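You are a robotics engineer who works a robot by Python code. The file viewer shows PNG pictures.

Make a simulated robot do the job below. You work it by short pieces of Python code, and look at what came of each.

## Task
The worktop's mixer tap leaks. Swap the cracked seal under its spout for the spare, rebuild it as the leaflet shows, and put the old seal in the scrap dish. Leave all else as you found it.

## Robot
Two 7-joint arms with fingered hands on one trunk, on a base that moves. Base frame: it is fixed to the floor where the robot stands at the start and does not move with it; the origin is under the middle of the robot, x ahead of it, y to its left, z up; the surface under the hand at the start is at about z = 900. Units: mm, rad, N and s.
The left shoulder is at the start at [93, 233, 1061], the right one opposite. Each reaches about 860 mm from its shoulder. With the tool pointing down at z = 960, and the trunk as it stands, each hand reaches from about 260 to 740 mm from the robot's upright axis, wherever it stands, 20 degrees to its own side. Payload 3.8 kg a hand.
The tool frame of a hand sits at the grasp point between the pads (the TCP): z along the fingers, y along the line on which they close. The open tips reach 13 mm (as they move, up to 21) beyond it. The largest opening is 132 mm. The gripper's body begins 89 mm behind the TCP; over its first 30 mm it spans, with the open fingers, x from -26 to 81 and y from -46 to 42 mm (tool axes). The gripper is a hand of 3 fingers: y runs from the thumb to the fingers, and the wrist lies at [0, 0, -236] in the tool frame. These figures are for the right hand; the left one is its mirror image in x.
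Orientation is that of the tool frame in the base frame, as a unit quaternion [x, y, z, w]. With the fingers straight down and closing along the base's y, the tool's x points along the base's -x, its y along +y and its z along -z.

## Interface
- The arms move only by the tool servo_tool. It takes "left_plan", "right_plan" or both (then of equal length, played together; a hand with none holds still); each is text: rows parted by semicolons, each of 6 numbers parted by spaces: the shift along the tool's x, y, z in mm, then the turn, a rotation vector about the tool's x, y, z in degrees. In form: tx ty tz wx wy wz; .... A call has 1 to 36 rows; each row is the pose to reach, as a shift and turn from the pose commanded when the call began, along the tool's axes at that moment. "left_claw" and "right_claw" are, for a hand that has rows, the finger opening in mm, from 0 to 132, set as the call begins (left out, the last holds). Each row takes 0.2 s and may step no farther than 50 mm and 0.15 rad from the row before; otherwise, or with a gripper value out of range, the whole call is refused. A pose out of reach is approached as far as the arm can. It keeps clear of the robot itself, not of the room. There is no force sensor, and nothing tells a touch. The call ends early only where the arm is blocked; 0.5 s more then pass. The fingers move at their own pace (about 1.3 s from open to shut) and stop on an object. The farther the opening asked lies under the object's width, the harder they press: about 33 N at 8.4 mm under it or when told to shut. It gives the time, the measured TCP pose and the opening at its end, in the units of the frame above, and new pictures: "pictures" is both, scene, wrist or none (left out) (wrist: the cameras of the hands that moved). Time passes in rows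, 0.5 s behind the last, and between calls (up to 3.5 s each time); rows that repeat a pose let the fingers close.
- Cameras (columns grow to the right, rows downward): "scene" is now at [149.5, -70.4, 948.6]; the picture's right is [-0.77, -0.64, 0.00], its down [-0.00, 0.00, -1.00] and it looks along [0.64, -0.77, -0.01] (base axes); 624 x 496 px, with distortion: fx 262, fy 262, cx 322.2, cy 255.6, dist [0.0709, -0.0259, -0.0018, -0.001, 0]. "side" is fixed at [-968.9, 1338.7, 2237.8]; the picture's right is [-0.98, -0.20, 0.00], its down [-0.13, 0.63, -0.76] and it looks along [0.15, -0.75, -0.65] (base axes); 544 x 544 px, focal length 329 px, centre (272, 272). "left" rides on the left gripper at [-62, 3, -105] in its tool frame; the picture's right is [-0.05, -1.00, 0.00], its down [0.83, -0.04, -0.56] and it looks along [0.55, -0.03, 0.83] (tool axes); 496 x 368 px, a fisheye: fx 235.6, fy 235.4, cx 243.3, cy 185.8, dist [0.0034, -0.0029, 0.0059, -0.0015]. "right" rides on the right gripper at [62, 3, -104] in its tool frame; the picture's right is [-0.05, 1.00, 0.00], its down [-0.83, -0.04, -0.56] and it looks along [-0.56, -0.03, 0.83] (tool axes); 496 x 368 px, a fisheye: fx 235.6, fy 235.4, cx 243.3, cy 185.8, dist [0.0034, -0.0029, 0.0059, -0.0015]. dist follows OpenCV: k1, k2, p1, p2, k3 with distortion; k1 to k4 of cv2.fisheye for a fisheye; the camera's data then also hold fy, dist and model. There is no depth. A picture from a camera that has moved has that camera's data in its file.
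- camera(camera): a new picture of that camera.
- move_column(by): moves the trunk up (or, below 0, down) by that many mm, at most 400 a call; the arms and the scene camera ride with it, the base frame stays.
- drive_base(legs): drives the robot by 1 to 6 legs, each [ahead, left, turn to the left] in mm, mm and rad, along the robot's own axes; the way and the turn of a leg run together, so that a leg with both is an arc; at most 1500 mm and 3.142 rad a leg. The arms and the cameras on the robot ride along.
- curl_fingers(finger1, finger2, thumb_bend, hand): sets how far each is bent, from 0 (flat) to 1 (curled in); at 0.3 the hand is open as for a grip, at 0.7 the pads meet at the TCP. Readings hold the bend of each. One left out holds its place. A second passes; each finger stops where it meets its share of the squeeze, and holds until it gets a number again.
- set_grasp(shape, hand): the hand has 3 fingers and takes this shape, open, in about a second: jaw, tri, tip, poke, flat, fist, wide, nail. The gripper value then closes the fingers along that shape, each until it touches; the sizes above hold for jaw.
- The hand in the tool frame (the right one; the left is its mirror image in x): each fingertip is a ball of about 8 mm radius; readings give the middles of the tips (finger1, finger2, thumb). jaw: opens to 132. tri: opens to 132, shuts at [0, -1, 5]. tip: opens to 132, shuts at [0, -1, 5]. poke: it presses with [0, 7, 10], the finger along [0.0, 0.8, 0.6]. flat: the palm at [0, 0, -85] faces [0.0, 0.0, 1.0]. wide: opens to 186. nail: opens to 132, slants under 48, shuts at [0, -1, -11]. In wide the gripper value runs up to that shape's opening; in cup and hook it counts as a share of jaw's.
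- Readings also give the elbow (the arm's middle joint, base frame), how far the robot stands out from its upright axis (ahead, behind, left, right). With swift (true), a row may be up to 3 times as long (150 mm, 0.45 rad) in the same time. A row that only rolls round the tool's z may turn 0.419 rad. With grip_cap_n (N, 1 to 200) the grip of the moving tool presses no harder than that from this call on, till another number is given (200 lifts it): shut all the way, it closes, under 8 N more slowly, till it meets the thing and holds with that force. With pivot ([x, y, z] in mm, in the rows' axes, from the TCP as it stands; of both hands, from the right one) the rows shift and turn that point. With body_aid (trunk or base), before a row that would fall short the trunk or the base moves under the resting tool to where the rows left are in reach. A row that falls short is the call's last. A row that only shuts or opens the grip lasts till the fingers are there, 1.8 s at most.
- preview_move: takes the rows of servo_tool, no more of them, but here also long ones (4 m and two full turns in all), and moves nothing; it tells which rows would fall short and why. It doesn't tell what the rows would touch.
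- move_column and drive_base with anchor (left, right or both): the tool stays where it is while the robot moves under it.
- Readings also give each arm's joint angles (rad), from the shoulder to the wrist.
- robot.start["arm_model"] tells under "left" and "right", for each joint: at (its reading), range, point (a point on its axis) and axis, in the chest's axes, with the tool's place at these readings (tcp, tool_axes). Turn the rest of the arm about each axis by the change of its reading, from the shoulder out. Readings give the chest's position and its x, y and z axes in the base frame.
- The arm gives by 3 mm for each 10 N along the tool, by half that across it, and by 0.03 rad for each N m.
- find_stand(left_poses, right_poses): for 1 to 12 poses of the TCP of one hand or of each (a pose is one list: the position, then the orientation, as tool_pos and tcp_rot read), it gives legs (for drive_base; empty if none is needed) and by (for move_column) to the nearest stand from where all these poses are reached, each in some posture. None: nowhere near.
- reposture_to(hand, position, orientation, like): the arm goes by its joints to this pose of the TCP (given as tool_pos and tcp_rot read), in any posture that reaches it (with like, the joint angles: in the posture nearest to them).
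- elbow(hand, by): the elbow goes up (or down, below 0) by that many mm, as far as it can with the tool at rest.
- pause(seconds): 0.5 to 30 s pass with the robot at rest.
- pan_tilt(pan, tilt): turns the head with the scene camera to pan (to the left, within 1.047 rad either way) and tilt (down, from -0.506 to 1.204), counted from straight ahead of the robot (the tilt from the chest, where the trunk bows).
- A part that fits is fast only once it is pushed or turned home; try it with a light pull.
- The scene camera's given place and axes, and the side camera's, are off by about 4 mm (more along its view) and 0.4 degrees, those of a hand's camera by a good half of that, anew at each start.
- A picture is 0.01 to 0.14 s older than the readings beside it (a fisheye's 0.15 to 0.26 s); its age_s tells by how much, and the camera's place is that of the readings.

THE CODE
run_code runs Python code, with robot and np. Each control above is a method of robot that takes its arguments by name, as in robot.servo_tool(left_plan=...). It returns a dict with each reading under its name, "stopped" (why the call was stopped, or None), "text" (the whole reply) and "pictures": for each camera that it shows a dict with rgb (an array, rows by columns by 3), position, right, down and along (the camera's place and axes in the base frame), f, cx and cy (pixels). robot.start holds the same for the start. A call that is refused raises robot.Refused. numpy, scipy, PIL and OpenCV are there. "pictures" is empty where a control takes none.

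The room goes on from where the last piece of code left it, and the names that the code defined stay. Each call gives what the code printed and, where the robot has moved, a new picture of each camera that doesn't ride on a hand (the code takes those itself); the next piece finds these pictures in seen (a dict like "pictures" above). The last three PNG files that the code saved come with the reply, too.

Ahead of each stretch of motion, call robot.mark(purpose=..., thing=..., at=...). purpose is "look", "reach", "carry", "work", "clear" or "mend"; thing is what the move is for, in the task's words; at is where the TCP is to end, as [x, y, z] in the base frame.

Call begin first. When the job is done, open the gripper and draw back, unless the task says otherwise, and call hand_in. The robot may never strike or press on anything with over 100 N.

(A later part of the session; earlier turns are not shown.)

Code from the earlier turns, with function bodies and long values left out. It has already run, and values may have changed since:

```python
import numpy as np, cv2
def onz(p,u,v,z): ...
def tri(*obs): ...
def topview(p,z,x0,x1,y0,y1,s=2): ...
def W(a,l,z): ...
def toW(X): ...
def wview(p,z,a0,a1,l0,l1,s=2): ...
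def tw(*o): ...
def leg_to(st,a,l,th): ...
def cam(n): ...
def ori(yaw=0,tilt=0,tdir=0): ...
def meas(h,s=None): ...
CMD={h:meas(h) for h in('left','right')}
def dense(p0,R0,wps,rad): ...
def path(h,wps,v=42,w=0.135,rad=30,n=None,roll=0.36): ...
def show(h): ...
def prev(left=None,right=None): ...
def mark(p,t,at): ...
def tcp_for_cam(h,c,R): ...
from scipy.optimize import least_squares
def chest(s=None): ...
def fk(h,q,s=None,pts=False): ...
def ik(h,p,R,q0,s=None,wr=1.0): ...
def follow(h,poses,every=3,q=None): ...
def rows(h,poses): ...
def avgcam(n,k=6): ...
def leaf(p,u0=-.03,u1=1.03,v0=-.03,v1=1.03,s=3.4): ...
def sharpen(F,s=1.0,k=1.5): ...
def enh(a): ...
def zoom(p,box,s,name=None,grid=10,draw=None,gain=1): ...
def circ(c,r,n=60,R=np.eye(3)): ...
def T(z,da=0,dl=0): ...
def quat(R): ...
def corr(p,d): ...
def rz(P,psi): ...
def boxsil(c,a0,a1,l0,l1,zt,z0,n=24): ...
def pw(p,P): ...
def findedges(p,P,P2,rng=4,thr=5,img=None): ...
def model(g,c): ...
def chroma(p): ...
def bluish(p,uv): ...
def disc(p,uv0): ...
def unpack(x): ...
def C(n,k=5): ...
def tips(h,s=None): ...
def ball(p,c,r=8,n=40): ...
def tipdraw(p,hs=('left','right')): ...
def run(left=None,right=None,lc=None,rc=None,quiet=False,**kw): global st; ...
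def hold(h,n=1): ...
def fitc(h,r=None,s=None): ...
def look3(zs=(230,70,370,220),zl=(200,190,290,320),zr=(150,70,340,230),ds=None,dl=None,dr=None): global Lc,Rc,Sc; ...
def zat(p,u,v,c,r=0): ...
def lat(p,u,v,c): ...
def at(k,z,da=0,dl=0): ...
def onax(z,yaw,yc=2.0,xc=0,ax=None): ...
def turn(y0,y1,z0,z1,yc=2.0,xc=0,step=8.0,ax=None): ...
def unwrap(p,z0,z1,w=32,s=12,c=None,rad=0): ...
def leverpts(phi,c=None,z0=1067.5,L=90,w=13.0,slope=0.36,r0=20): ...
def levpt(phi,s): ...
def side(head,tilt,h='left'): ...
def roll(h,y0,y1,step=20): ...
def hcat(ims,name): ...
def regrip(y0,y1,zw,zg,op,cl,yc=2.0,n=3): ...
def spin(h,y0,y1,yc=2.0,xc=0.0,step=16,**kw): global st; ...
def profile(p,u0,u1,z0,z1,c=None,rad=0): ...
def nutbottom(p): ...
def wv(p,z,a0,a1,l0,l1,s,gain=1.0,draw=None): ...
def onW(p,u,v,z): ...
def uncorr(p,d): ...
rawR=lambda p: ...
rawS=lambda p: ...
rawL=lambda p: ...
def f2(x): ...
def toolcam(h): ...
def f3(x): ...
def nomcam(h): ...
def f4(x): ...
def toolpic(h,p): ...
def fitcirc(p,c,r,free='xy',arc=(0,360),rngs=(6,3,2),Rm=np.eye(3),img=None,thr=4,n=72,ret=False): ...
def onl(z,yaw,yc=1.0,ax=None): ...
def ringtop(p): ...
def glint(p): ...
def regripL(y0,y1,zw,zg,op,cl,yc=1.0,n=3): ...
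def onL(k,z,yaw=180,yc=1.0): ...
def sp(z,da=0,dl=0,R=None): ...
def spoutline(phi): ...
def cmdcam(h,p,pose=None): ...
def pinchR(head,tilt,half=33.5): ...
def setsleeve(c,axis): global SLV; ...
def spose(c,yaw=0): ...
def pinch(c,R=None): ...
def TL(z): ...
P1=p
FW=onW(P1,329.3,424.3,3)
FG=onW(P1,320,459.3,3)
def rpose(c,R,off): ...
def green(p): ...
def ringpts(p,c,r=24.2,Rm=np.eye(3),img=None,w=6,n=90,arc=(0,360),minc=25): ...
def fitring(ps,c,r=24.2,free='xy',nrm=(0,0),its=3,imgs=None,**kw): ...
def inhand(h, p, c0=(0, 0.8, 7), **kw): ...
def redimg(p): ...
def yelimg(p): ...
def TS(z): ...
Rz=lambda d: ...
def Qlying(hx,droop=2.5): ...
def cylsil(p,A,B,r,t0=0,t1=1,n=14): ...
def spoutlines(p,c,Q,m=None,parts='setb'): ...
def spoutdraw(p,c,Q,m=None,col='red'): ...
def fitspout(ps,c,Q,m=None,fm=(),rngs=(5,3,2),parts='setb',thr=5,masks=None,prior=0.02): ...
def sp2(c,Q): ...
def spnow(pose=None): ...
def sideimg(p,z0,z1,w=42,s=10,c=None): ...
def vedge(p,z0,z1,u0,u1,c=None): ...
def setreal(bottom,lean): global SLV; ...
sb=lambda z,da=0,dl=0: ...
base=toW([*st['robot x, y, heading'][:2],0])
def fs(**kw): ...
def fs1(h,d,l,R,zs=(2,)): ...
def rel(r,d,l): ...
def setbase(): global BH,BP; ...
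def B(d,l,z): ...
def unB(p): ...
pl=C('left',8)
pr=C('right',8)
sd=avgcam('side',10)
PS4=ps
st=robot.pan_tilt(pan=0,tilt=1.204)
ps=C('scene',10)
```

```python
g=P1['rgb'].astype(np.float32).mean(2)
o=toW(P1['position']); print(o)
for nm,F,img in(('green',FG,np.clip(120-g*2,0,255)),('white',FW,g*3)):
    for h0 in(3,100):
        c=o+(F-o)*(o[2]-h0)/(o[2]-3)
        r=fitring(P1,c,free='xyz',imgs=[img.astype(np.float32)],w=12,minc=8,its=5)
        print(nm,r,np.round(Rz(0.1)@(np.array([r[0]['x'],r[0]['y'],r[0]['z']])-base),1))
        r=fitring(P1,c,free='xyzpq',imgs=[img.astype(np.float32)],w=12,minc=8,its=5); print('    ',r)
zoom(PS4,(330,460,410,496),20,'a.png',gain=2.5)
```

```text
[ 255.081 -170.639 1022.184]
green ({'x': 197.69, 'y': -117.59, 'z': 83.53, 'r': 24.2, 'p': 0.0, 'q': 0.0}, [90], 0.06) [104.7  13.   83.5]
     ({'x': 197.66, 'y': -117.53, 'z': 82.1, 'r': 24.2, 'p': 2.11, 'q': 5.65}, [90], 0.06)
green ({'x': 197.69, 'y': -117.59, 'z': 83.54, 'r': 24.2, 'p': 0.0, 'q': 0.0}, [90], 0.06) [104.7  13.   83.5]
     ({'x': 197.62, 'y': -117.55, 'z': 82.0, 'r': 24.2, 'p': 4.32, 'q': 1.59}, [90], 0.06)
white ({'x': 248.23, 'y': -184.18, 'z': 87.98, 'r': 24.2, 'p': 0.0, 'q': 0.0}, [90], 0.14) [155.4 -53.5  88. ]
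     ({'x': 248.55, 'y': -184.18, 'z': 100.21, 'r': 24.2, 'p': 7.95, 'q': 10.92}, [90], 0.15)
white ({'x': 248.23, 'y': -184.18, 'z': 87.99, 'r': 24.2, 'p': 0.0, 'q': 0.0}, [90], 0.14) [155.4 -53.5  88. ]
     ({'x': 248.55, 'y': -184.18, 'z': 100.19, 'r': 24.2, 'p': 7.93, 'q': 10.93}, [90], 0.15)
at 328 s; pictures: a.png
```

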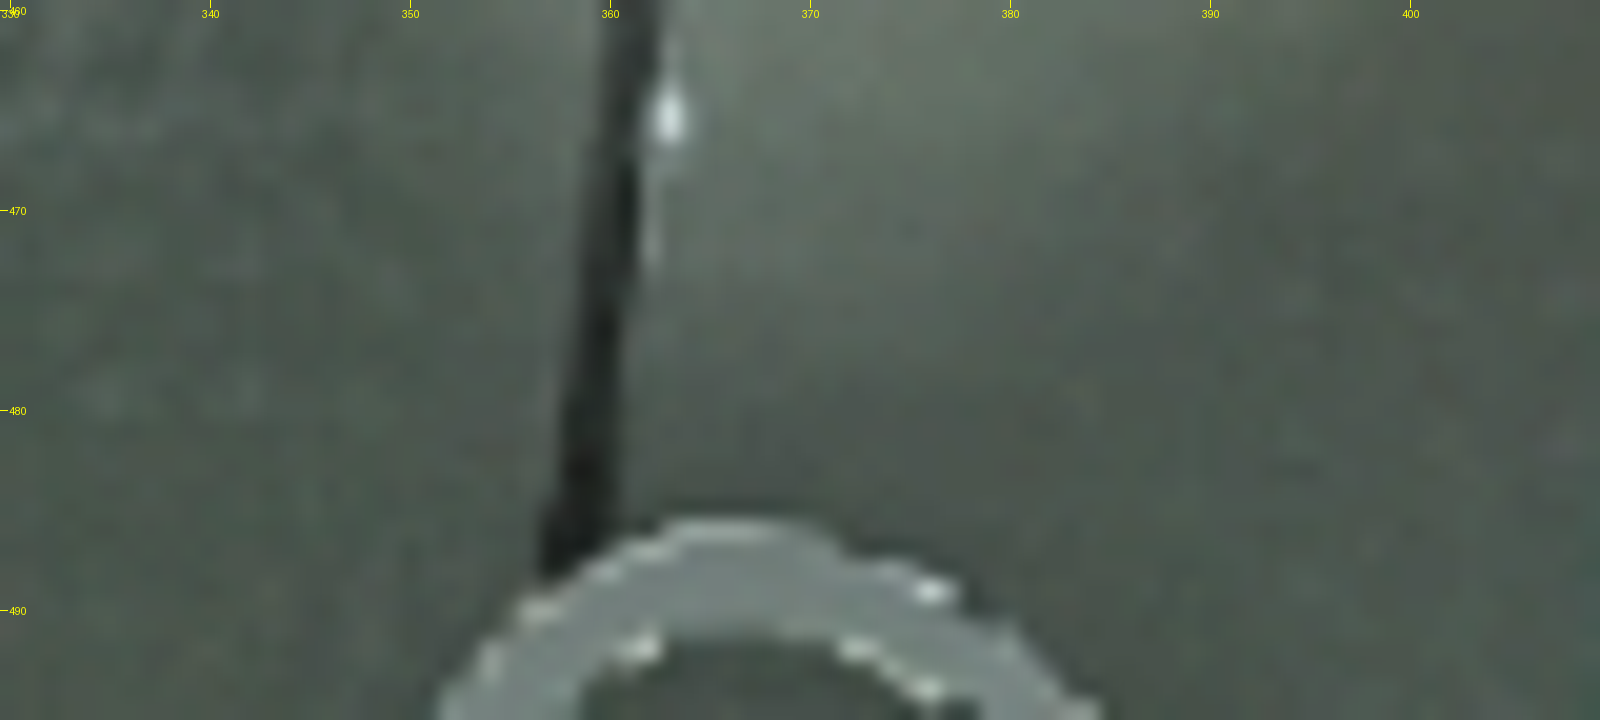

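```python
def pv(h,wps,v=25,w=0.13,show_=True):
    P=path(h,wps,v=v,w=w,rad=20); ix=np.unique(np.linspace(0,len(P)-1,min(len(P),36)).round().astype(int))
    r=robot.preview_move(**{h+'_plan':rows(h,[P[i] for i in ix])})
    return r,[P[i] for i in ix]
RL0=CMD['left'][1]
for d,l in[(310,290),(250,250),(200,250),(100,290),(330,150),(380,60)]:
    r,P=pv('left',[(B(d,l,150),RL0),(B(d,l,5),RL0)],v=15)
    print((d,l),r['text'].split('\nleft fingertips')[0][:600]); print('    z rows',[int(p[2]) for p,R in P])
print(r.keys())
```

```text
(310, 290) every row is in reach
    z rows [207, 192, 177, 162, 147, 132, 117, 102, 87, 72, 57, 42, 27, 12, 5]
(250, 250) left hand would fall short: row 18 (row 18: joint 5 at its end (1 is at the shoulder); short by 8.0 mm and 0.0 rad; another posture of the arm reaches the last pose; with body_aid the robot looks for a place from which the rows are in reach)
    z rows [210, 200, 191, 182, 172, 163, 152, 139, 125, 111, 97, 82, 68, 54, 40, 25, 11, 5]
(200, 250) left hand would fall short: row 8, 9, 10, 11, 12, 13, 14, 15, 16, 17, 18, 19, 20 (row 8: joint 5 at its end (1 is at the shoulder); short by 3.0 mm and 0.0 rad; no clear posture reaches the last pose from here; it does with the base -71.0 mm ahead and 71.0 to the left; it does with the tool turned by [-0.192, 0.175, 0.0] rad about the base axes; with body_aid the robot looks for a place from which the rows are in reach)
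    z rows [211, 204, 197, 190, 183, 176, 169, 162, 154, 143, 128, 114, 99, 85, 70, 55, 41, 26, 12, 5]
(100, 290) left hand would fall short: row 9, 10, 11, 12, 13, 14, 15, 16, 17, 18, 19, 20, 21, 22, 23, 24, 25, 26 (row 9: joint 5 at its end (1 is at the shoulder); short by 6.0 mm and 0.0 rad; no clear posture reaches the last pose from here; it does with the base -100.0 mm ahead and 0.0 to the left; with body_aid the robot looks for a place from which the rows are in reach)
    z rows [212, 208, 204, 199, 195, 191, 187, 183, 178, 174, 170, 166, 161, 157, 152, 142, 128, 113, 99, 84, 70, 55, 41, 26, 12, 5]
(330, 150) every row is in reach
    z rows [211, 205, 199, 193, 186, 180, 174, 168, 162, 155, 144, 130, 115, 100, 86, 71, 56, 41, 27, 12, 5]
(380, 60) every row is in reach
    z rows [212, 208, 204, 201, 197, 193, 189, 185, 181, 177, 173, 169, 166, 162, 158, 154, 145, 131, 116, 101, 86, 71, 57, 42, 27, 12, 5]
dict_keys(['stopped', 'text', 'every row is in reach', 'left fingertips at the last pose, as now bent (base frame)', 'pictures'])
at 328 s; pictures: scene, side
```

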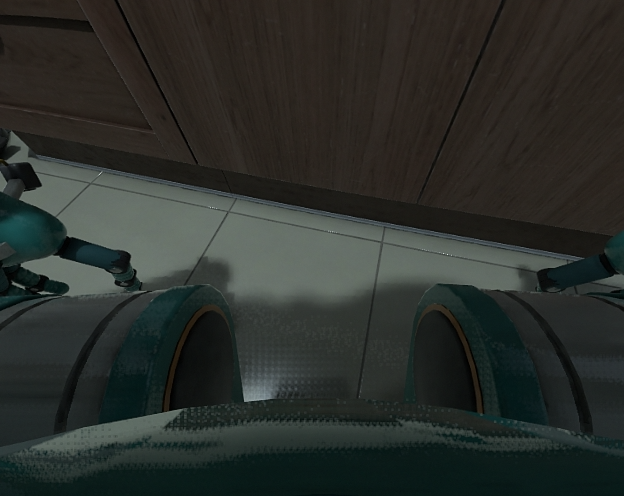

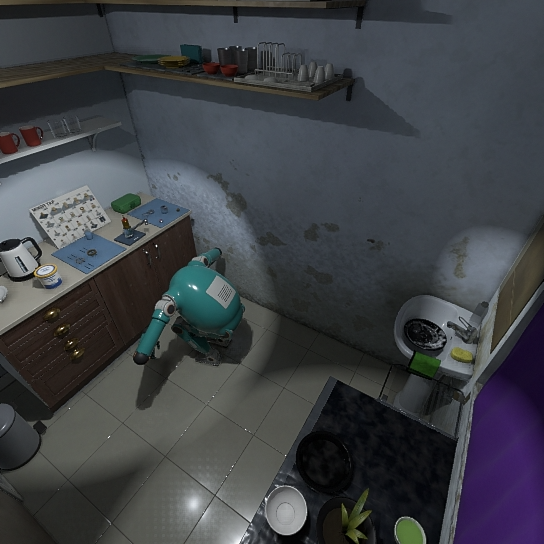

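```python
RW_=np.array([155,-54,85.]); RG_=np.array([105,13,85.])
def last(h,p,R,via=None):
    wps=([] if via is None else via)+[(p-R@[0,0,120],R),(p,R)]
    r,P=pv(h,wps,v=30)
    return r['text'].split('\n'+h+' fingertips')[0],len(P)
for head in(180,150,120,90):
    for tilt in(30,50,70):
        R=ori(BH+head,tilt,BH+head)
        t,n=last('right',B(*RW_)+[0,0,18],R)
        print(head,tilt,n,t[:420].replace('with body_aid the robot looks for a place from which the rows are in reach',''))
```

```text
180 30 14 right hand would fall short: row 14 (row 14: the arm would meet the robot's body; short by 13.0 mm and 0.0 rad; no clear posture reaches the last pose from here; it does with the base -141.0 mm ahead and 141.0 to the left; )
180 50 14 right hand would fall short: row 13, 14 (row 13: the arm would meet the robot's body; short by 7.0 mm and 0.0 rad; no clear posture reaches the last pose from here; it does with the base -141.0 mm ahead and 141.0 to the left; )
180 70 15 right hand would fall short: row 14, 15 (row 14: the arm would meet the robot's body; short by 18.0 mm and 0.0 rad; no clear posture reaches the last pose from here; it does with the base 0.0 mm ahead and 300.0 to the left; )
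150 30 13 right hand would fall short: row 13 (row 13: the arm would meet the robot's body; short by 15.0 mm and 0.0 rad; no clear posture reaches the last pose from here; it does with the base -141.0 mm ahead and 141.0 to the left; )
150 50 13 right hand would fall short: row 12, 13 (row 12: the arm would meet the robot's body; short by 8.0 mm and 0.0 rad; no clear posture reaches the last pose from here; it does with the base -141.0 mm ahead and 141.0 to the left; )
150 70 15 right hand would fall short: row 14, 15 (row 14: the arm would meet the robot's body; short by 18.0 mm and 0.0 rad; no clear posture reaches the last pose from here; it does with the base 318.0 mm ahead and 318.0 to the left; )
120 30 13 right hand would fall short: row 9, 10, 11, 12, 13 (row 9: the arm would meet the robot's body; short by 18.0 mm and 0.035 rad; no clear posture reaches the last pose from here; it does with the base 0.0 mm ahead and 200.0 to the left; )
120 50 15 right hand would fall short: row 14, 15 (row 14: the arm would meet the robot's body; short by 6.0 mm and 0.0 rad; no clear posture reaches the last pose from here; it does with the base 0.0 mm ahead and 200.0 to the left; )
120 70 17 right hand would fall short: row 16, 17 (row 16: the arm would meet the robot's body; short by 18.0 mm and 0.0 rad; no clear posture reaches the last pose from here; it does with the base 0.0 mm ahead and 200.0 to the left; )
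90 30 17 right hand would fall short: row 11, 12, 13, 14, 15, 16, 17 (row 11: the arm would meet the robot's body; short by 8.0 mm and 0.052 rad; no clear posture reaches the last pose from here; it does with the base -141.0 mm ahead and 141.0 to the left; )
90 50 18 right hand would fall short: row 14, 15, 16, 17, 18 (row 14: the arm would meet the robot's body; short by 11.0 mm and 0.017 rad; no clear posture reaches the last pose from here; it does with the base -141.0 mm ahead and 141.0 to the left; )
90 70 19 right hand would fall short: row 17, 18, 19 (row 17: the arm would meet the robot's body; short by 22.0 mm and 0.0 rad; no clear posture reaches the last pose from here; it does with the base -141.0 mm ahead and 141.0 to the left; )
at 328 s; pictures: scene, side
```

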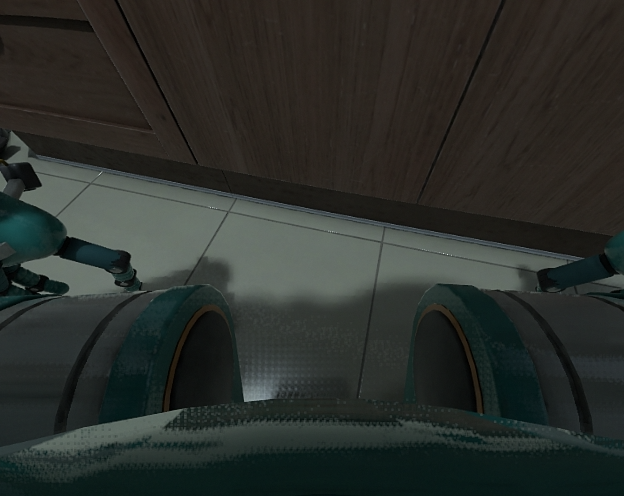

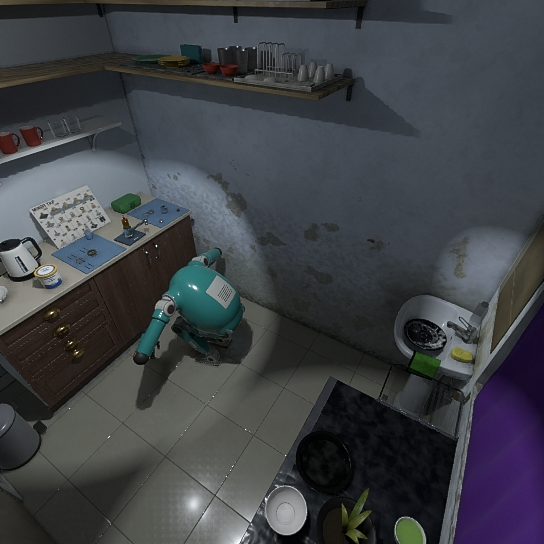

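```python
import re
def probe(h,p0,p1,R,via=None,n=20):
    """first pose on p0->p1 that is refused"""
    P=path(h,(via or [])+[(p0,R)],v=50,w=0.149,rad=20); ix=np.unique(np.linspace(0,len(P)-1,min(len(P),36-n)).round().astype(int)); P=[P[i] for i in ix]; k=len(P)
    P+=[(p0+(p1-p0)*(i+1)/n,R) for i in range(n)]
    t=robot.preview_move(**{h+'_plan':rows(h,P)})['text']
    m=re.search(r'\(row (\d+): ([^;]*); short by ([\d.]+) mm and ([\d.]+)',t)
    if not m: return 'free'
    i=int(m.group(1))-1
    if i<k: return 'early: '+m.group(2)
    u=(p0-p1)/np.linalg.norm(p0-p1)
    return np.round(unB(P[i][0]+u*float(m.group(3)))).tolist(),m.group(2)[:34],m.group(4)
R=ori(BH+180,30,BH+180); via=[(B(400,-150,200),ori(BH+180,15,BH+180))]
for d,l in[(155,-54),(180,-54),(210,-54),(240,-54),(260,-54),(280,-54),(300,-54),(320,-54),(210,-140),(240,-140),(270,-140),(210,-220),(240,-220),(155,-240)]:
    print((d,l),probe('right',B(d,l,140),B(d,l,30),R,via))
for l in(0,-54,-120,-180): print('inward',l,probe('right',B(360,l,50),B(160,l,50),R,via))
print('white front edge now',unB(onW(PS4,366,485.5,87)),'inner',unB(onW(PS4,366.5,491.3,87)))
```

```text
(155, -54) ([155.0, -54.0, 115.0], "the arm would meet the robot's bod", '0.0')
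(180, -54) ([180.0, -54.0, 114.0], "the arm would meet the robot's bod", '0.0')
(210, -54) ([210.0, -54.0, 115.0], "the arm would meet the robot's bod", '0.0')
(240, -54) ([240.0, -54.0, 115.0], "the arm would meet the robot's bod", '0.0')
(260, -54) ([260.0, -54.0, 113.0], "the arm would meet the robot's bod", '0.0')
(280, -54) ([280.0, -54.0, 108.0], "the arm would meet the robot's bod", '0.0')
(300, -54) free
(320, -54) free
(210, -140) ([210.0, -140.0, 115.0], "the arm would meet the robot's bod", '0.0')
(240, -140) ([240.0, -140.0, 110.0], "the arm would meet the robot's bod", '0.0')
(270, -140) ([270.0, -140.0, 102.0], "the arm would meet the robot's bod", '0.0')
(210, -220) ([210.0, -220.0, 108.0], "the arm would meet the robot's bod", '0.0')
(240, -220) free
(155, -240) ([155.0, -240.0, 110.0], "the arm would meet the robot's bod", '0.0')
inward 0 ([302.0, 0.0, 50.0], "the arm would meet the robot's bod", '0.0')
inward -54 ([293.0, -54.0, 50.0], "the arm would meet the robot's bod", '0.0')
inward -120 ([280.0, -120.0, 50.0], "the arm would meet the robot's bod", '0.0')
inward -180 ([252.0, -180.0, 50.0], "the arm would meet the robot's bod", '0.0')
white front edge now [182.529 -53.572  87.   ] inner [177.266 -53.592  87.   ]
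at 328 s; pictures: scene, side
```

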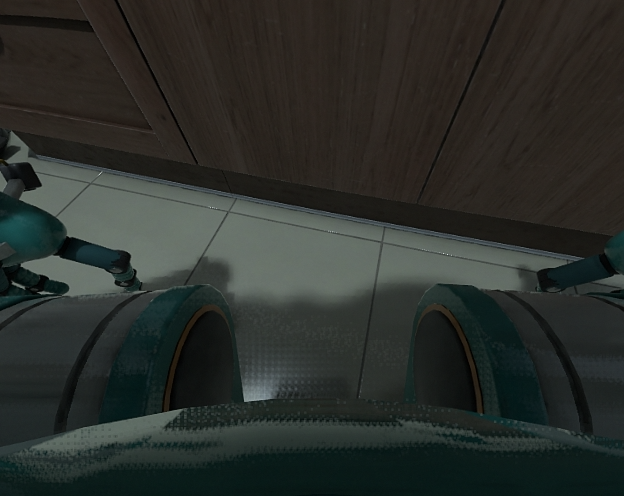

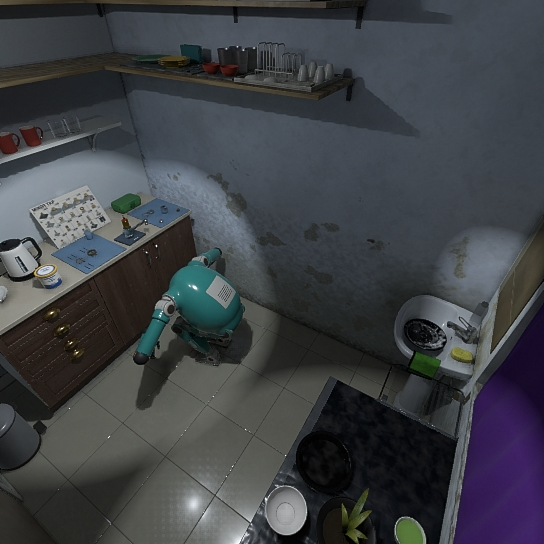

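```python
R30=ori(BH+180,30,BH+180)
pR=path('right',[(B(350,-190,190),ori(BH+176,14,BH+180)),(B(215,-50,150),R30)],v=32,rad=50); pR+=[pR[-1]]
prev(right=pR); follow('right',pR,3)
print([int(max((p+R@v)[0] for v in([81,0,-104],[0,66,-35],[45,0,-236]))) for p,R in pR])
```

```text
12 rows: every row is in reach
right fingertips at the last pose, as now bent (base frame): [[36.0, -274.0, 140.0], [15.0, -273.0, 152.0], [32.0, -213.0, 147.0]]
0 [ 0.53  1.27 -0.6   2.36 -2.5   1.31 -0.25] 0.0 [ 199. -692.  554.]
3 [ 0.9   0.97 -0.74  2.12 -2.3   1.59 -0.38] 0.0 [ 244. -605.  470.]
6 [ 0.97  0.75 -0.87  2.   -2.3   1.68 -0.33] 0.0 [ 235. -545.  424.]
9 [ 0.97  0.55 -0.98  1.87 -2.32  1.7  -0.28] 0.0 [ 208. -493.  394.]
11 [ 0.97  0.52 -1.    1.84 -2.32  1.7  -0.28] 0.0 [ 203. -484.  390.]
[335, 348, 361, 367, 359, 344, 327, 309, 291, 273, 264, 264]
at 328 s; pictures: scene, side
```

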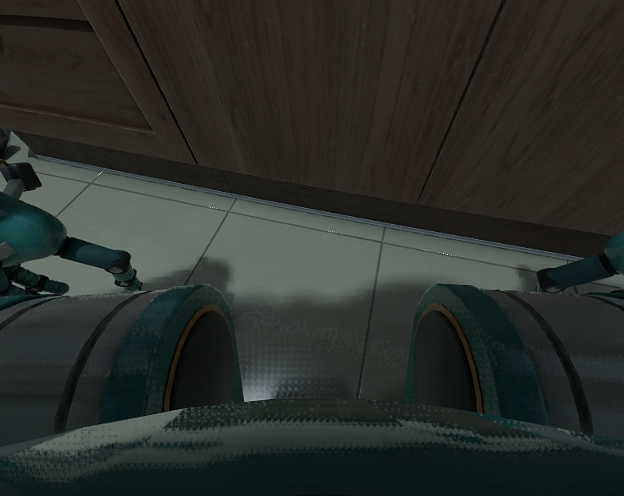

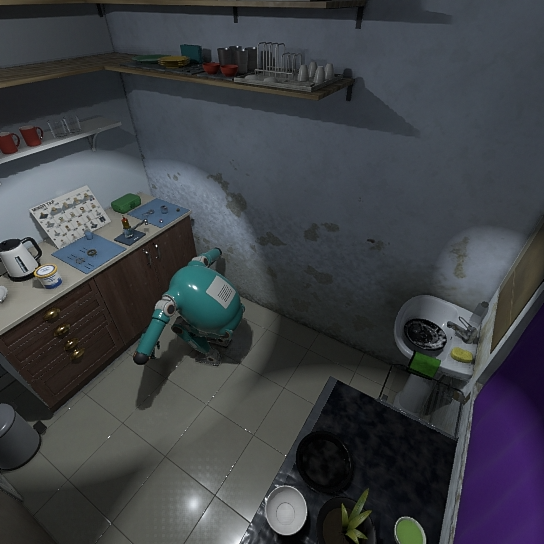

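```python
mark('mend','fallen white ring',B(215,-50,150))
run(right=pR)
pr=C('right',10); PR5=pr; ps=C('scene',6)
zoom(pr,(100,20,400,300),6,'a.png',gain=2,draw=[(circ(B(*RW_),24),'red'),(circ(B(*RG_),24),'red')])
```

```text
t 331.5 rows 12
right pos [ 114.3 -217.5  150.1] err [1.5 0.1 0.1] rot err(W,deg) [ 0.27 -0.24  0.17] open 43.9 jaw 
   tips [[11.9, 30.1, 5.2], [-11.9, 30.0, 5.7], [0.0, -31.3, 4.0]] J [0.972, 0.518, -1.002, 1.848, -2.325, 1.7, -0.276] elbow [ 203. -485.  388.]
at 332 s; pictures: scene, side, a.png
```

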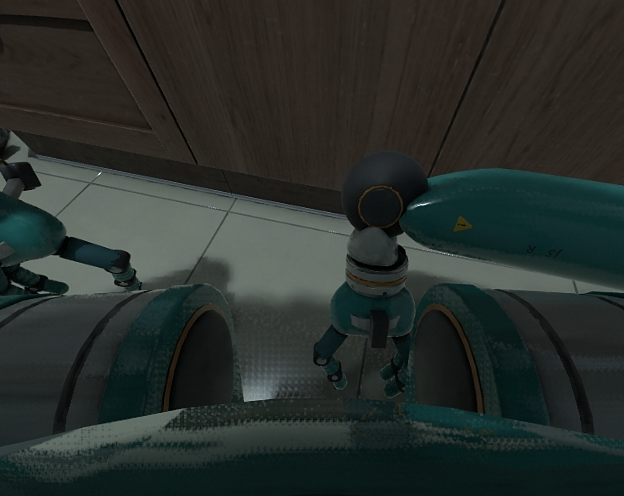

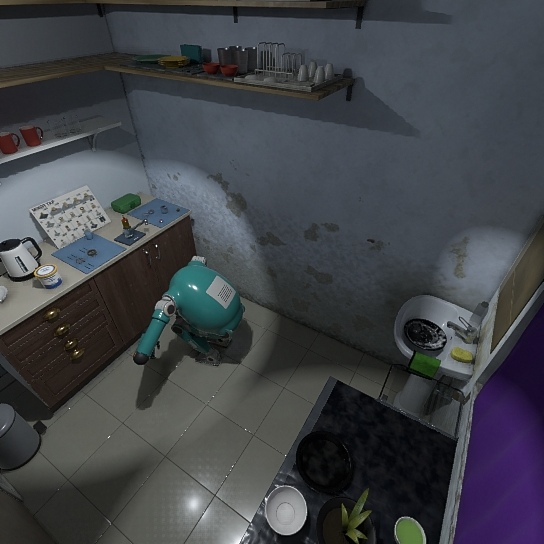

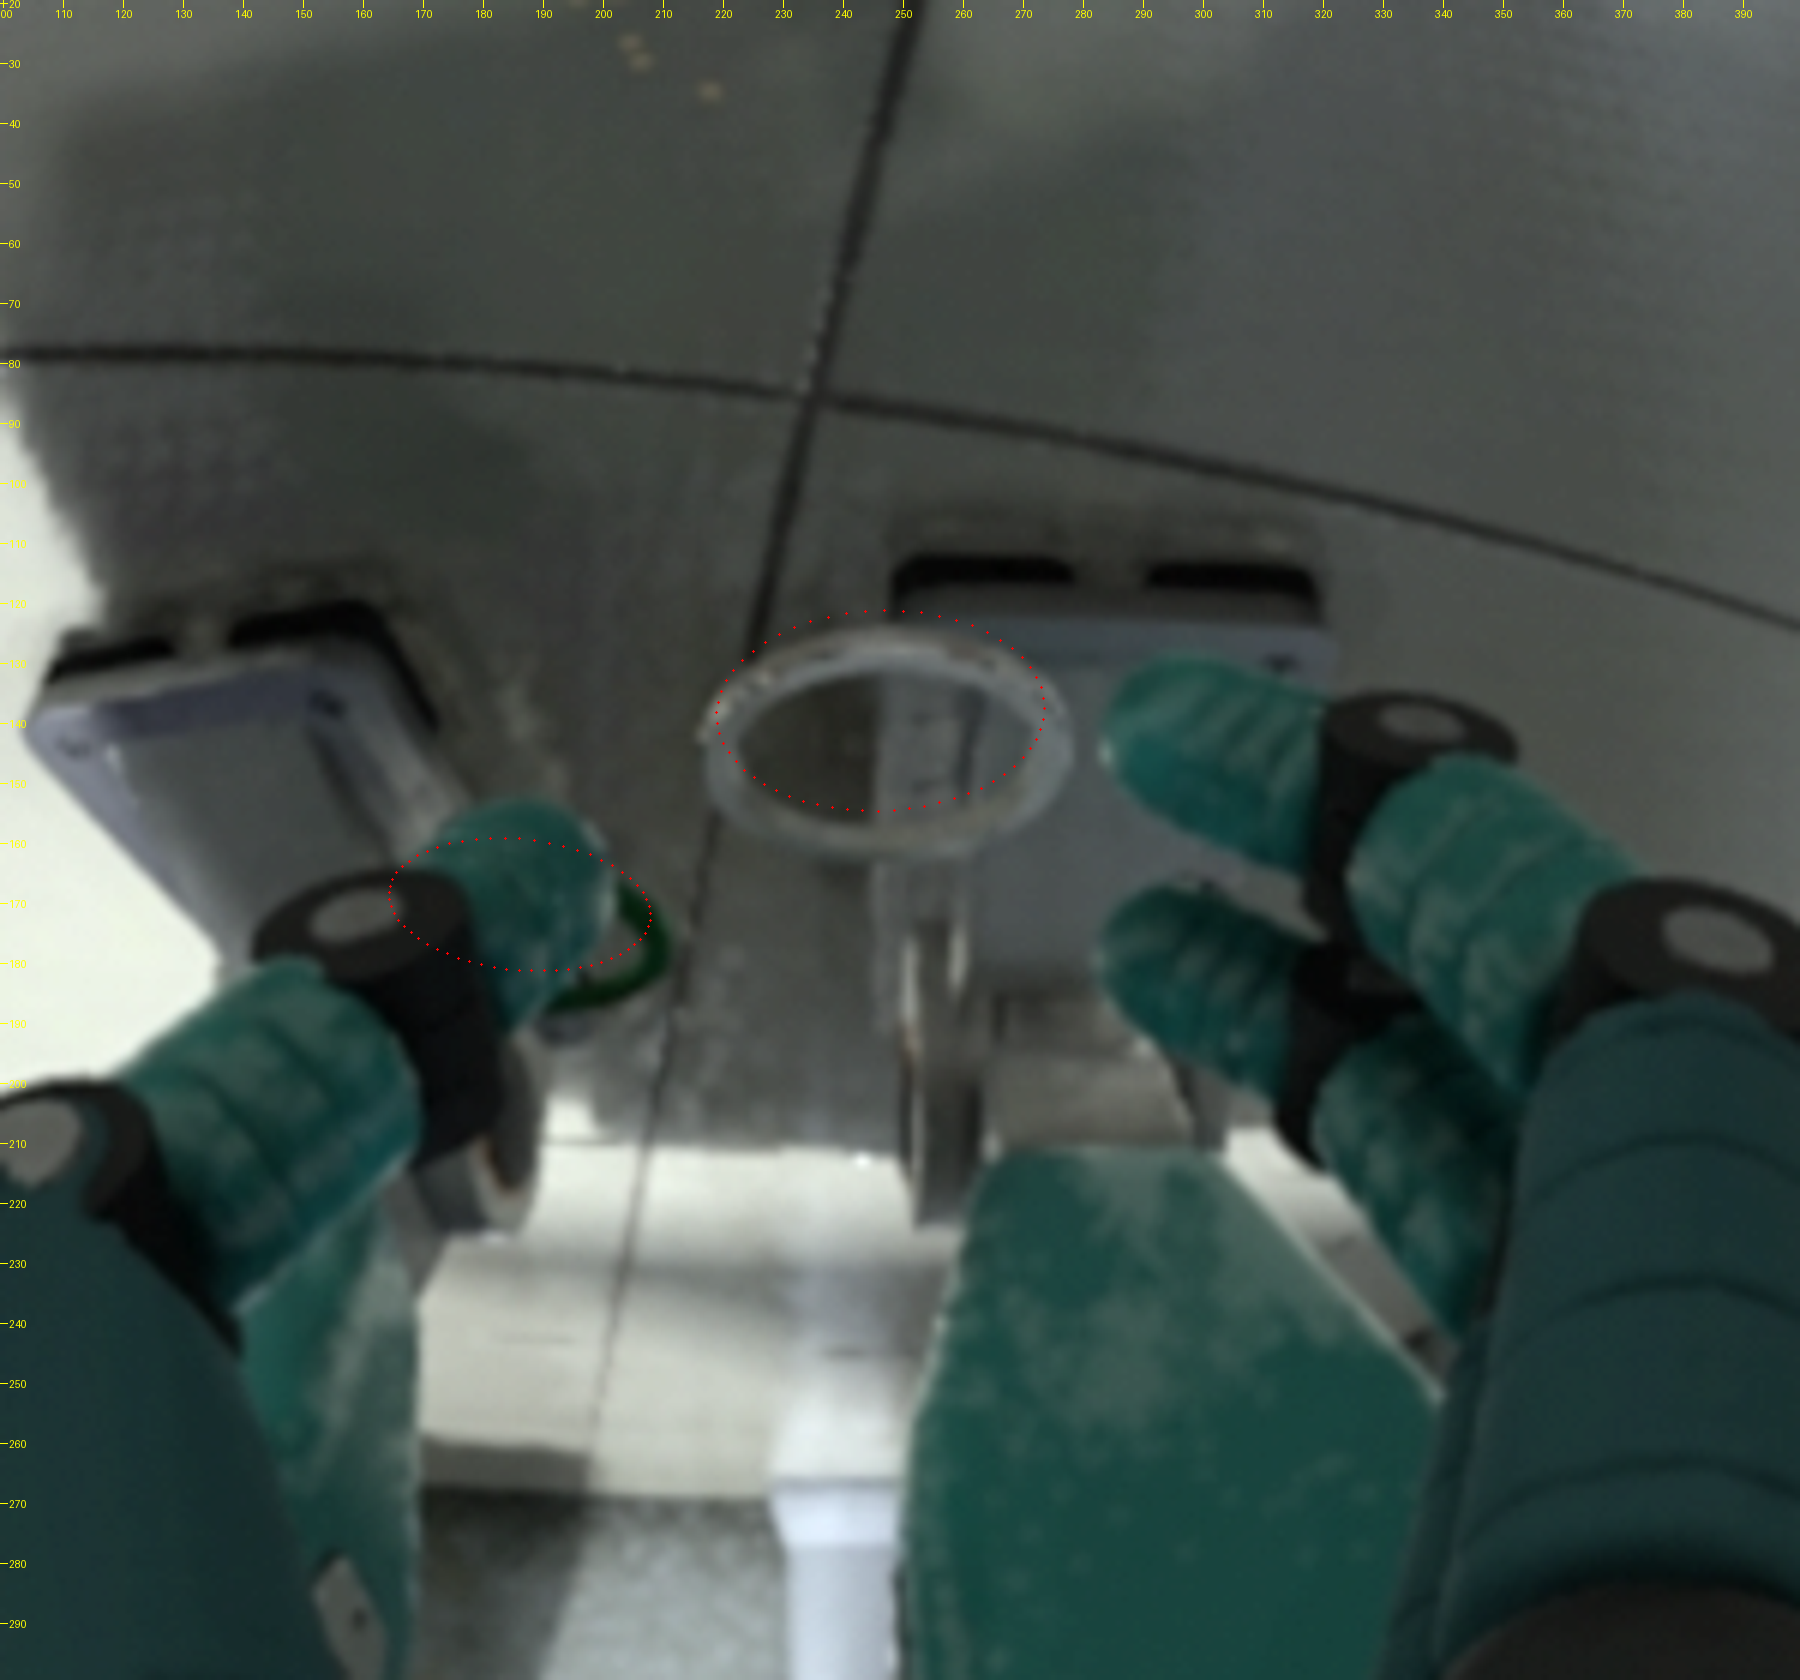

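```python
q=cmdcam('right',pr)
def fitpts(p,uv,c0,r=24.2,fixz=None):
    uv=np.array(uv,float)
    def f(v):
        c=np.array([v[0],v[1],fixz if fixz else v[2]]); cur=pw(p,circ(c,r,720)); return np.sqrt(((uv[:,None]-cur[None])**2).sum(-1).min(1))
    s=least_squares(f,np.array(c0,float),diff_step=1e-3); c=s.x.copy()
    if fixz: c[2]=fixz
    return c,np.round(s.fun,2)
uvw=[(219.4,143.5),(275.2,143.5),(247,127.6),(246,159.8),(226,133.5),(268,133),(225.5,154.5),(267,155)]
for p_ in(q,pr):
    cw,e=fitpts(p_,uvw,B(155,-54,92)); print(unB(cw),e)
gimg=pr['rgb'].astype(np.float32).mean(2)*3
r=fitring(q,cw,free='xyz',imgs=[gimg],w=7,minc=10); print(r,unB([r[0]['x'],r[0]['y'],r[0]['z']]))
cg,e=fitpts(q,[(204.5,169),(208.5,176),(205,183),(198,186),(193,186.8)],B(105,13,92),fixz=cw[2]); print(unB(cg),e)
zoom(q,(170,110,300,200),12,'a.png',gain=2.2,draw=[(circ(cw,24.2),'red'),(circ(cg,24.2),'red')])
via=None
for tilt,yaw in[(0,180),(15,180),(30,180),(45,180),(30,90),(30,270),(15,90),(15,270)]:
    R=ori(BH+yaw,tilt,BH+180); o=probe('right',B(250,-40,135),B(250,-40,85),R,n=25)
    if isinstance(o,str): print(tilt,yaw,o); continue
    tp=np.array(st['right_fingertips'])@R.T
    print(tilt,yaw,o,'lowest ball bottom',round(o[0][2]+tp[:,2].min()-8,1))
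```

```text
[152.874 -53.176  90.175] [0.06 0.26 0.16 0.37 0.28 0.45 0.2  0.23]
[153.073 -54.536  90.028] [0.13 0.35 0.22 0.42 0.24 0.39 0.11 0.17]
({'x': 52.7, 'y': -236.7, 'z': 89.99, 'r': 24.2, 'p': 0.0, 'q': 0.0}, [89], 0.44) [152.041 -53.192  89.99 ]
[101.862  13.293  90.028] [1.07 0.67 0.11 0.43 0.61]
0 180 early: the arm would meet the robot's body
15 180 ([250.0, -40.0, 112.0], "the arm would meet the robot's bod", '0.0') lowest ball bottom 95.9
30 180 ([250.0, -40.0, 114.0], "the arm would meet the robot's bod", '0.0') lowest ball bottom 95.5
45 180 ([250.0, -40.0, 115.0], "the arm would meet the robot's bod", '0.0') lowest ball bottom 94.9
30 90 ([250.0, -40.0, 123.0], "the arm would meet the robot's bod", '0.0') lowest ball bottom 95.9
30 270 ([250.0, -40.0, 121.0], "the arm would meet the robot's bod", '0.0') lowest ball bottom 93.1
15 90 ([250.0, -40.0, 113.0], "the arm would meet the robot's bod", '0.0') lowest ball bottom 93.0
15 270 ([250.0, -40.0, 115.0], "the arm would meet the robot's bod", '0.0') lowest ball bottom 93.7
at 332 s; pictures: scene, side, a.png
```

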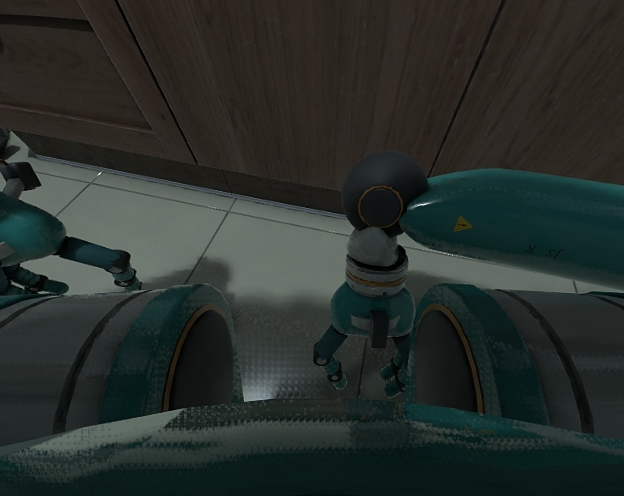

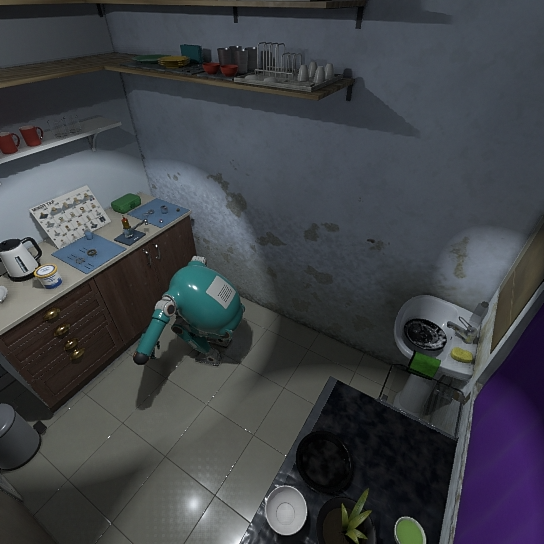

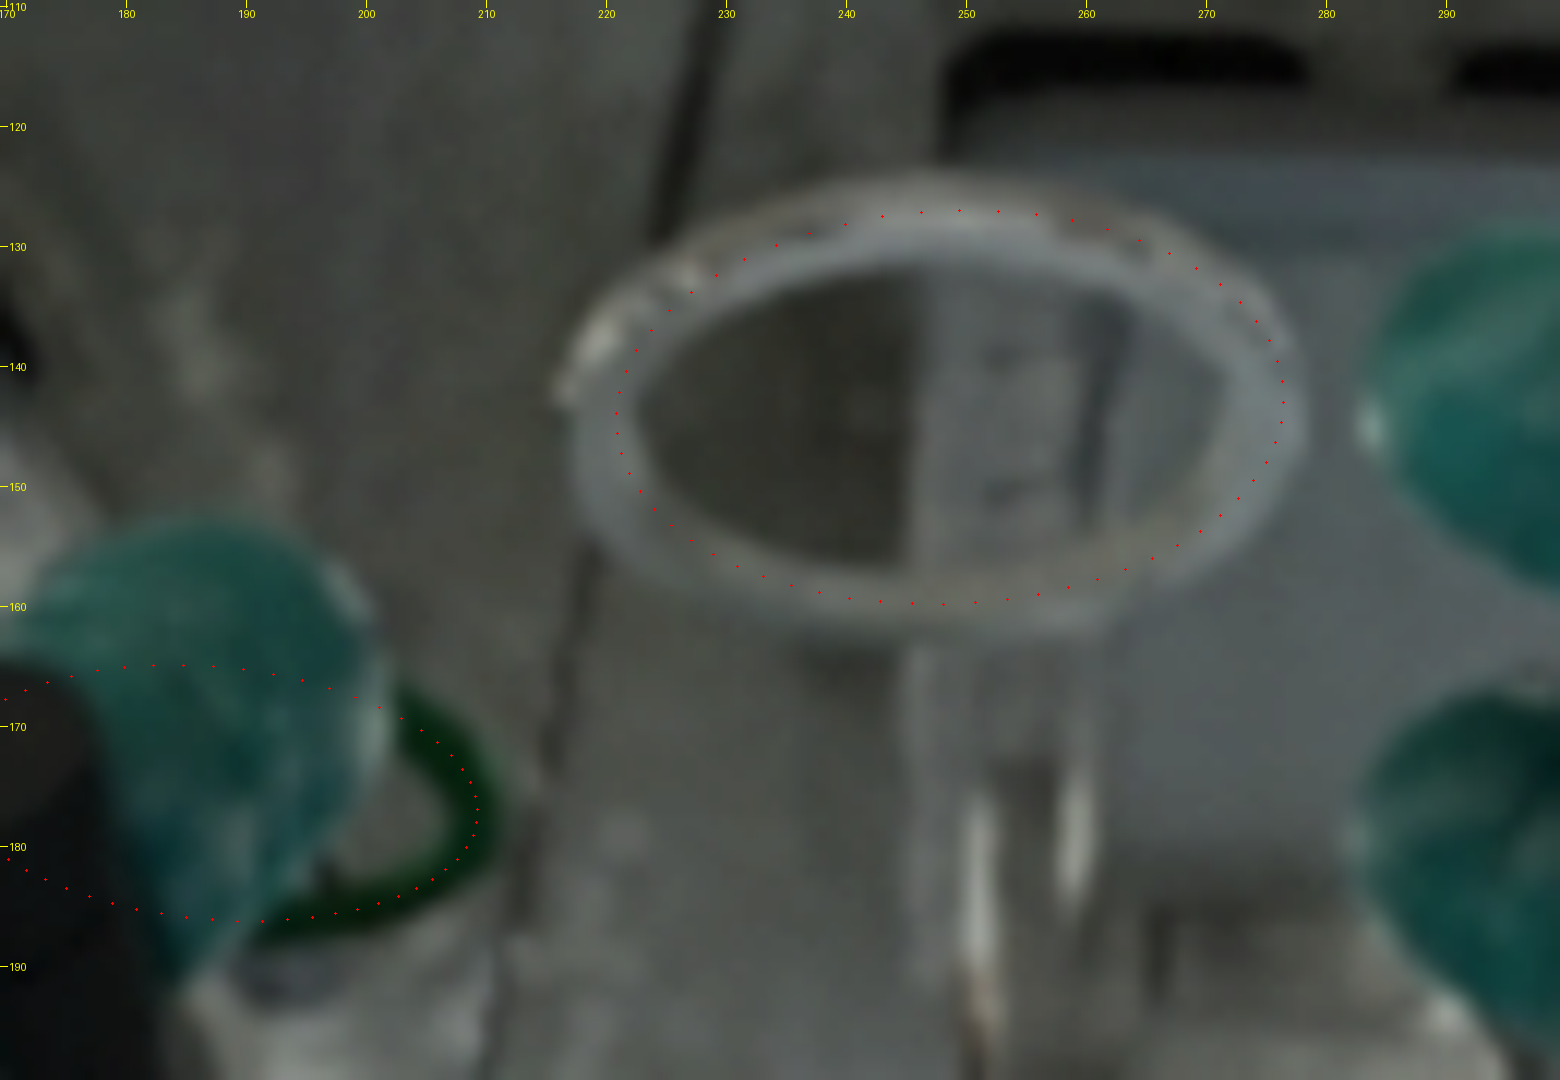

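```python
def fine(h,d,l,R,z0,z1,n=24,via=None):
    p0=B(d,l,z0); p1=B(d,l,z1)
    P=path(h,(via or [])+[(p0+[0,0,25],R),(p0,R)],v=50,w=0.149,rad=8); ix=np.unique(np.linspace(0,len(P)-1,min(len(P),36-n)).round().astype(int)); P=[P[i] for i in ix]; k=len(P)
    P+=[(p0+(p1-p0)*(i+1)/n,R) for i in range(n)]
    t=robot.preview_move(**{h+'_plan':rows(h,P)})['text']
    m=re.search(r'\(row (\d+): ([^;]*); short by ([\d.]+) mm and ([\d.]+)',t)
    if not m: return 'free'
    i=int(m.group(1))-1
    return ('early' if i<k else 'z',round(P[i][0][2],2),m.group(2)[:30],float(m.group(3)),float(m.group(4)))
TP=np.array([[12,30.3,5],[-12,30.3,5],[0,-31.3,4]])
for tilt,yaw in[(15,180),(30,180),(45,180),(55,180),(15,90),(30,90),(15,270),(30,270),(45,270),(45,210),(45,150)]:
    R=ori(BH+yaw,tilt,BH+180); lo=(TP@R.T)[:,2].min()-8
    o=fine('right',245,-30,R,99-lo,87-lo)
    print(tilt,yaw,o,'' if isinstance(o,str) else 'ball bottom at first short row %.1f'%(o[1]+lo))
```

```text
15 180 ('z', np.float64(108.44), "the arm would meet the robot's", 3.0, 0.0) ball bottom at first short row 92.5
30 180 ('z', np.float64(110.83), "the arm would meet the robot's", 3.0, 0.0) ball bottom at first short row 92.5
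45 180 ('z', np.float64(112.02), "the arm would meet the robot's", 3.0, 0.0) ball bottom at first short row 92.0
55 180 ('z', np.float64(112.2), "the arm would meet the robot's", 3.0, 0.0) ball bottom at first short row 91.5
15 90 ('z', np.float64(111.96), "the arm would meet the robot's", 4.0, 0.0) ball bottom at first short row 92.0
30 90 ('z', np.float64(119.11), "the arm would meet the robot's", 3.0, 0.0) ball bottom at first short row 92.0
15 270 ('z', np.float64(112.17), "the arm would meet the robot's", 3.0, 0.0) ball bottom at first short row 91.5
30 270 ('z', np.float64(117.48), "the arm would meet the robot's", 4.0, 0.0) ball bottom at first short row 90.0
45 270 ('z', np.float64(122.96), "the arm would meet the robot's", 3.0, 0.0) ball bottom at first short row 90.0
45 210 ('z', np.float64(120.6), "the arm would meet the robot's", 4.0, 0.0) ball bottom at first short row 91.0
45 150 ('z', np.float64(115.39), "the arm would meet the robot's", 3.0, 0.0) ball bottom at first short row 93.5
at 332 s; pictures: scene, side
```

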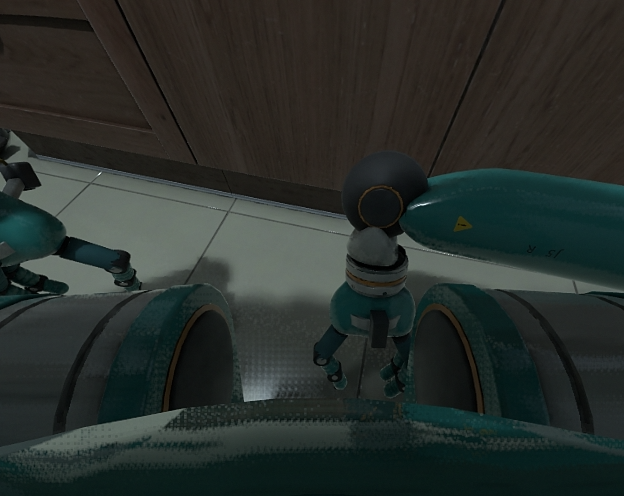

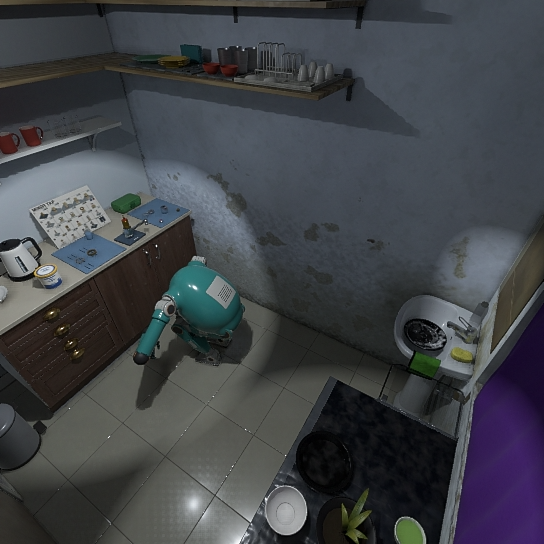

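```python
CW=np.array([152.5,-53.2,90.]); CG=np.array([102,13.3,90.])
RR=ori(BH+200,45,BH+180)
def tipat(d,l,zb,op,R=RR):
    # finger1's ball over (d,l) with its bottom at zb, at jaw opening op
    return (B(d,l,zb+8)-R@[12,8+op/2,5],R)
print(np.round(Rz(-BH)@RR,2))
for nm,c in(('white',CW),('green',CG)):
    P=path('right',[tipat(c[0]+25,c[1],125,44),tipat(c[0]+5,c[1],98,44),tipat(300,c[1],98,44)],v=25,rad=5)
    print(nm,np.round(unB(tipat(c[0]+5,c[1],98,44)[0]))); prev(right=P)
follow('right',P,3)
```

```text
[[ 0.66  0.24 -0.71]
 [ 0.34 -0.94  0.  ]
 [-0.66 -0.24 -0.71]]
white [146. -29. 125.]
12 rows: every row is in reach
right fingertips at the last pose, as now bent (base frame): [[115.0, -255.0, 107.0], [99.0, -262.0, 123.0], [99.0, -200.0, 130.0]]
green [ 95.  37. 125.]
16 rows: right hand would fall short: row 6, 7, 8 (row 6: the arm would meet the robot's body; short by 21.0 mm and 0.07 rad; another posture of the arm reaches the last pose; with body_aid the robot looks for a place from which the rows are in reach)
right fingertips at the last pose, as now bent (base frame): [[122.0, -189.0, 107.0], [105.0, -196.0, 123.0], [105.0, -134.0, 131.0]]
0 [ 0.97  0.5  -1.01  1.83 -2.31  1.7  -0.3 ] 0.0 [ 201. -479.  388.]
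3 [ 0.98  0.37 -1.09  1.7  -2.24  1.67 -0.43] 0.0 [ 183. -441.  377.]
6 [ 0.97  0.25 -1.16  1.52 -2.21  1.6  -0.58] 0.0 [ 159. -410.  371.]
9 [ 1.06  0.24 -1.09  1.4  -2.14  1.62 -0.68] 0.0 [ 186. -391.  378.]
12 [ 1.19  0.22 -1.02  1.24 -2.06  1.65 -0.79] 0.0 [ 221. -366.  391.]
15 [ 1.31  0.19 -0.97  1.05 -2.02  1.67 -0.91] 0.0 [ 248. -337.  408.]
at 332 s; pictures: scene, side
```

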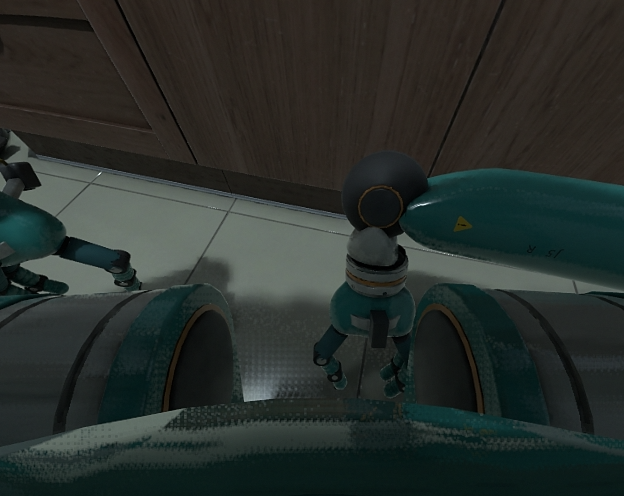

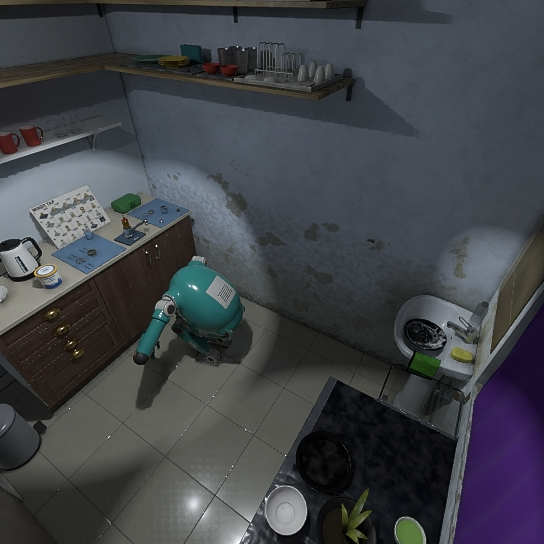

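```python
pR=path('right',[tipat(180,-53,122,22),tipat(158,-53,108,22),(*tipat(158,-53,96,22),6)],v=20,rad=8); pR+=[pR[-1]]
mark('mend','fallen white ring',pR[-1][0])
run(right=pR,rc=22)
pr=C('right',10); q=cmdcam('right',pr)
print([np.round(unB(t),1) for t in tips('right')])
zoom(q,(150,80,370,240),8,'a.png',gain=2,draw=[(circ(B(*CW),24.2),'red'),(circ(B(*CG),24.2),'red')])
```

```text
t 333.4 rows 9
right pos [  48.2 -224.   123. ] err [ 2.  -0.   2.9] rot err(W,deg) [ 0.08 -0.15  0.32] open 22.5 jaw 
   tips [[12.5, 18.9, 5.5], [-11.4, 18.9, 5.2], [0.0, -20.6, 3.7]] J [0.967, 0.445, -1.073, 1.606, -2.131, 1.621, -0.709] elbow [ 195. -467.  379.]
[array([160. , -53.2, 106.3]), array([144.3, -61.5, 122.3]), array([143.2, -20.5, 125.4])]
at 333 s; pictures: scene, side, a.png
```

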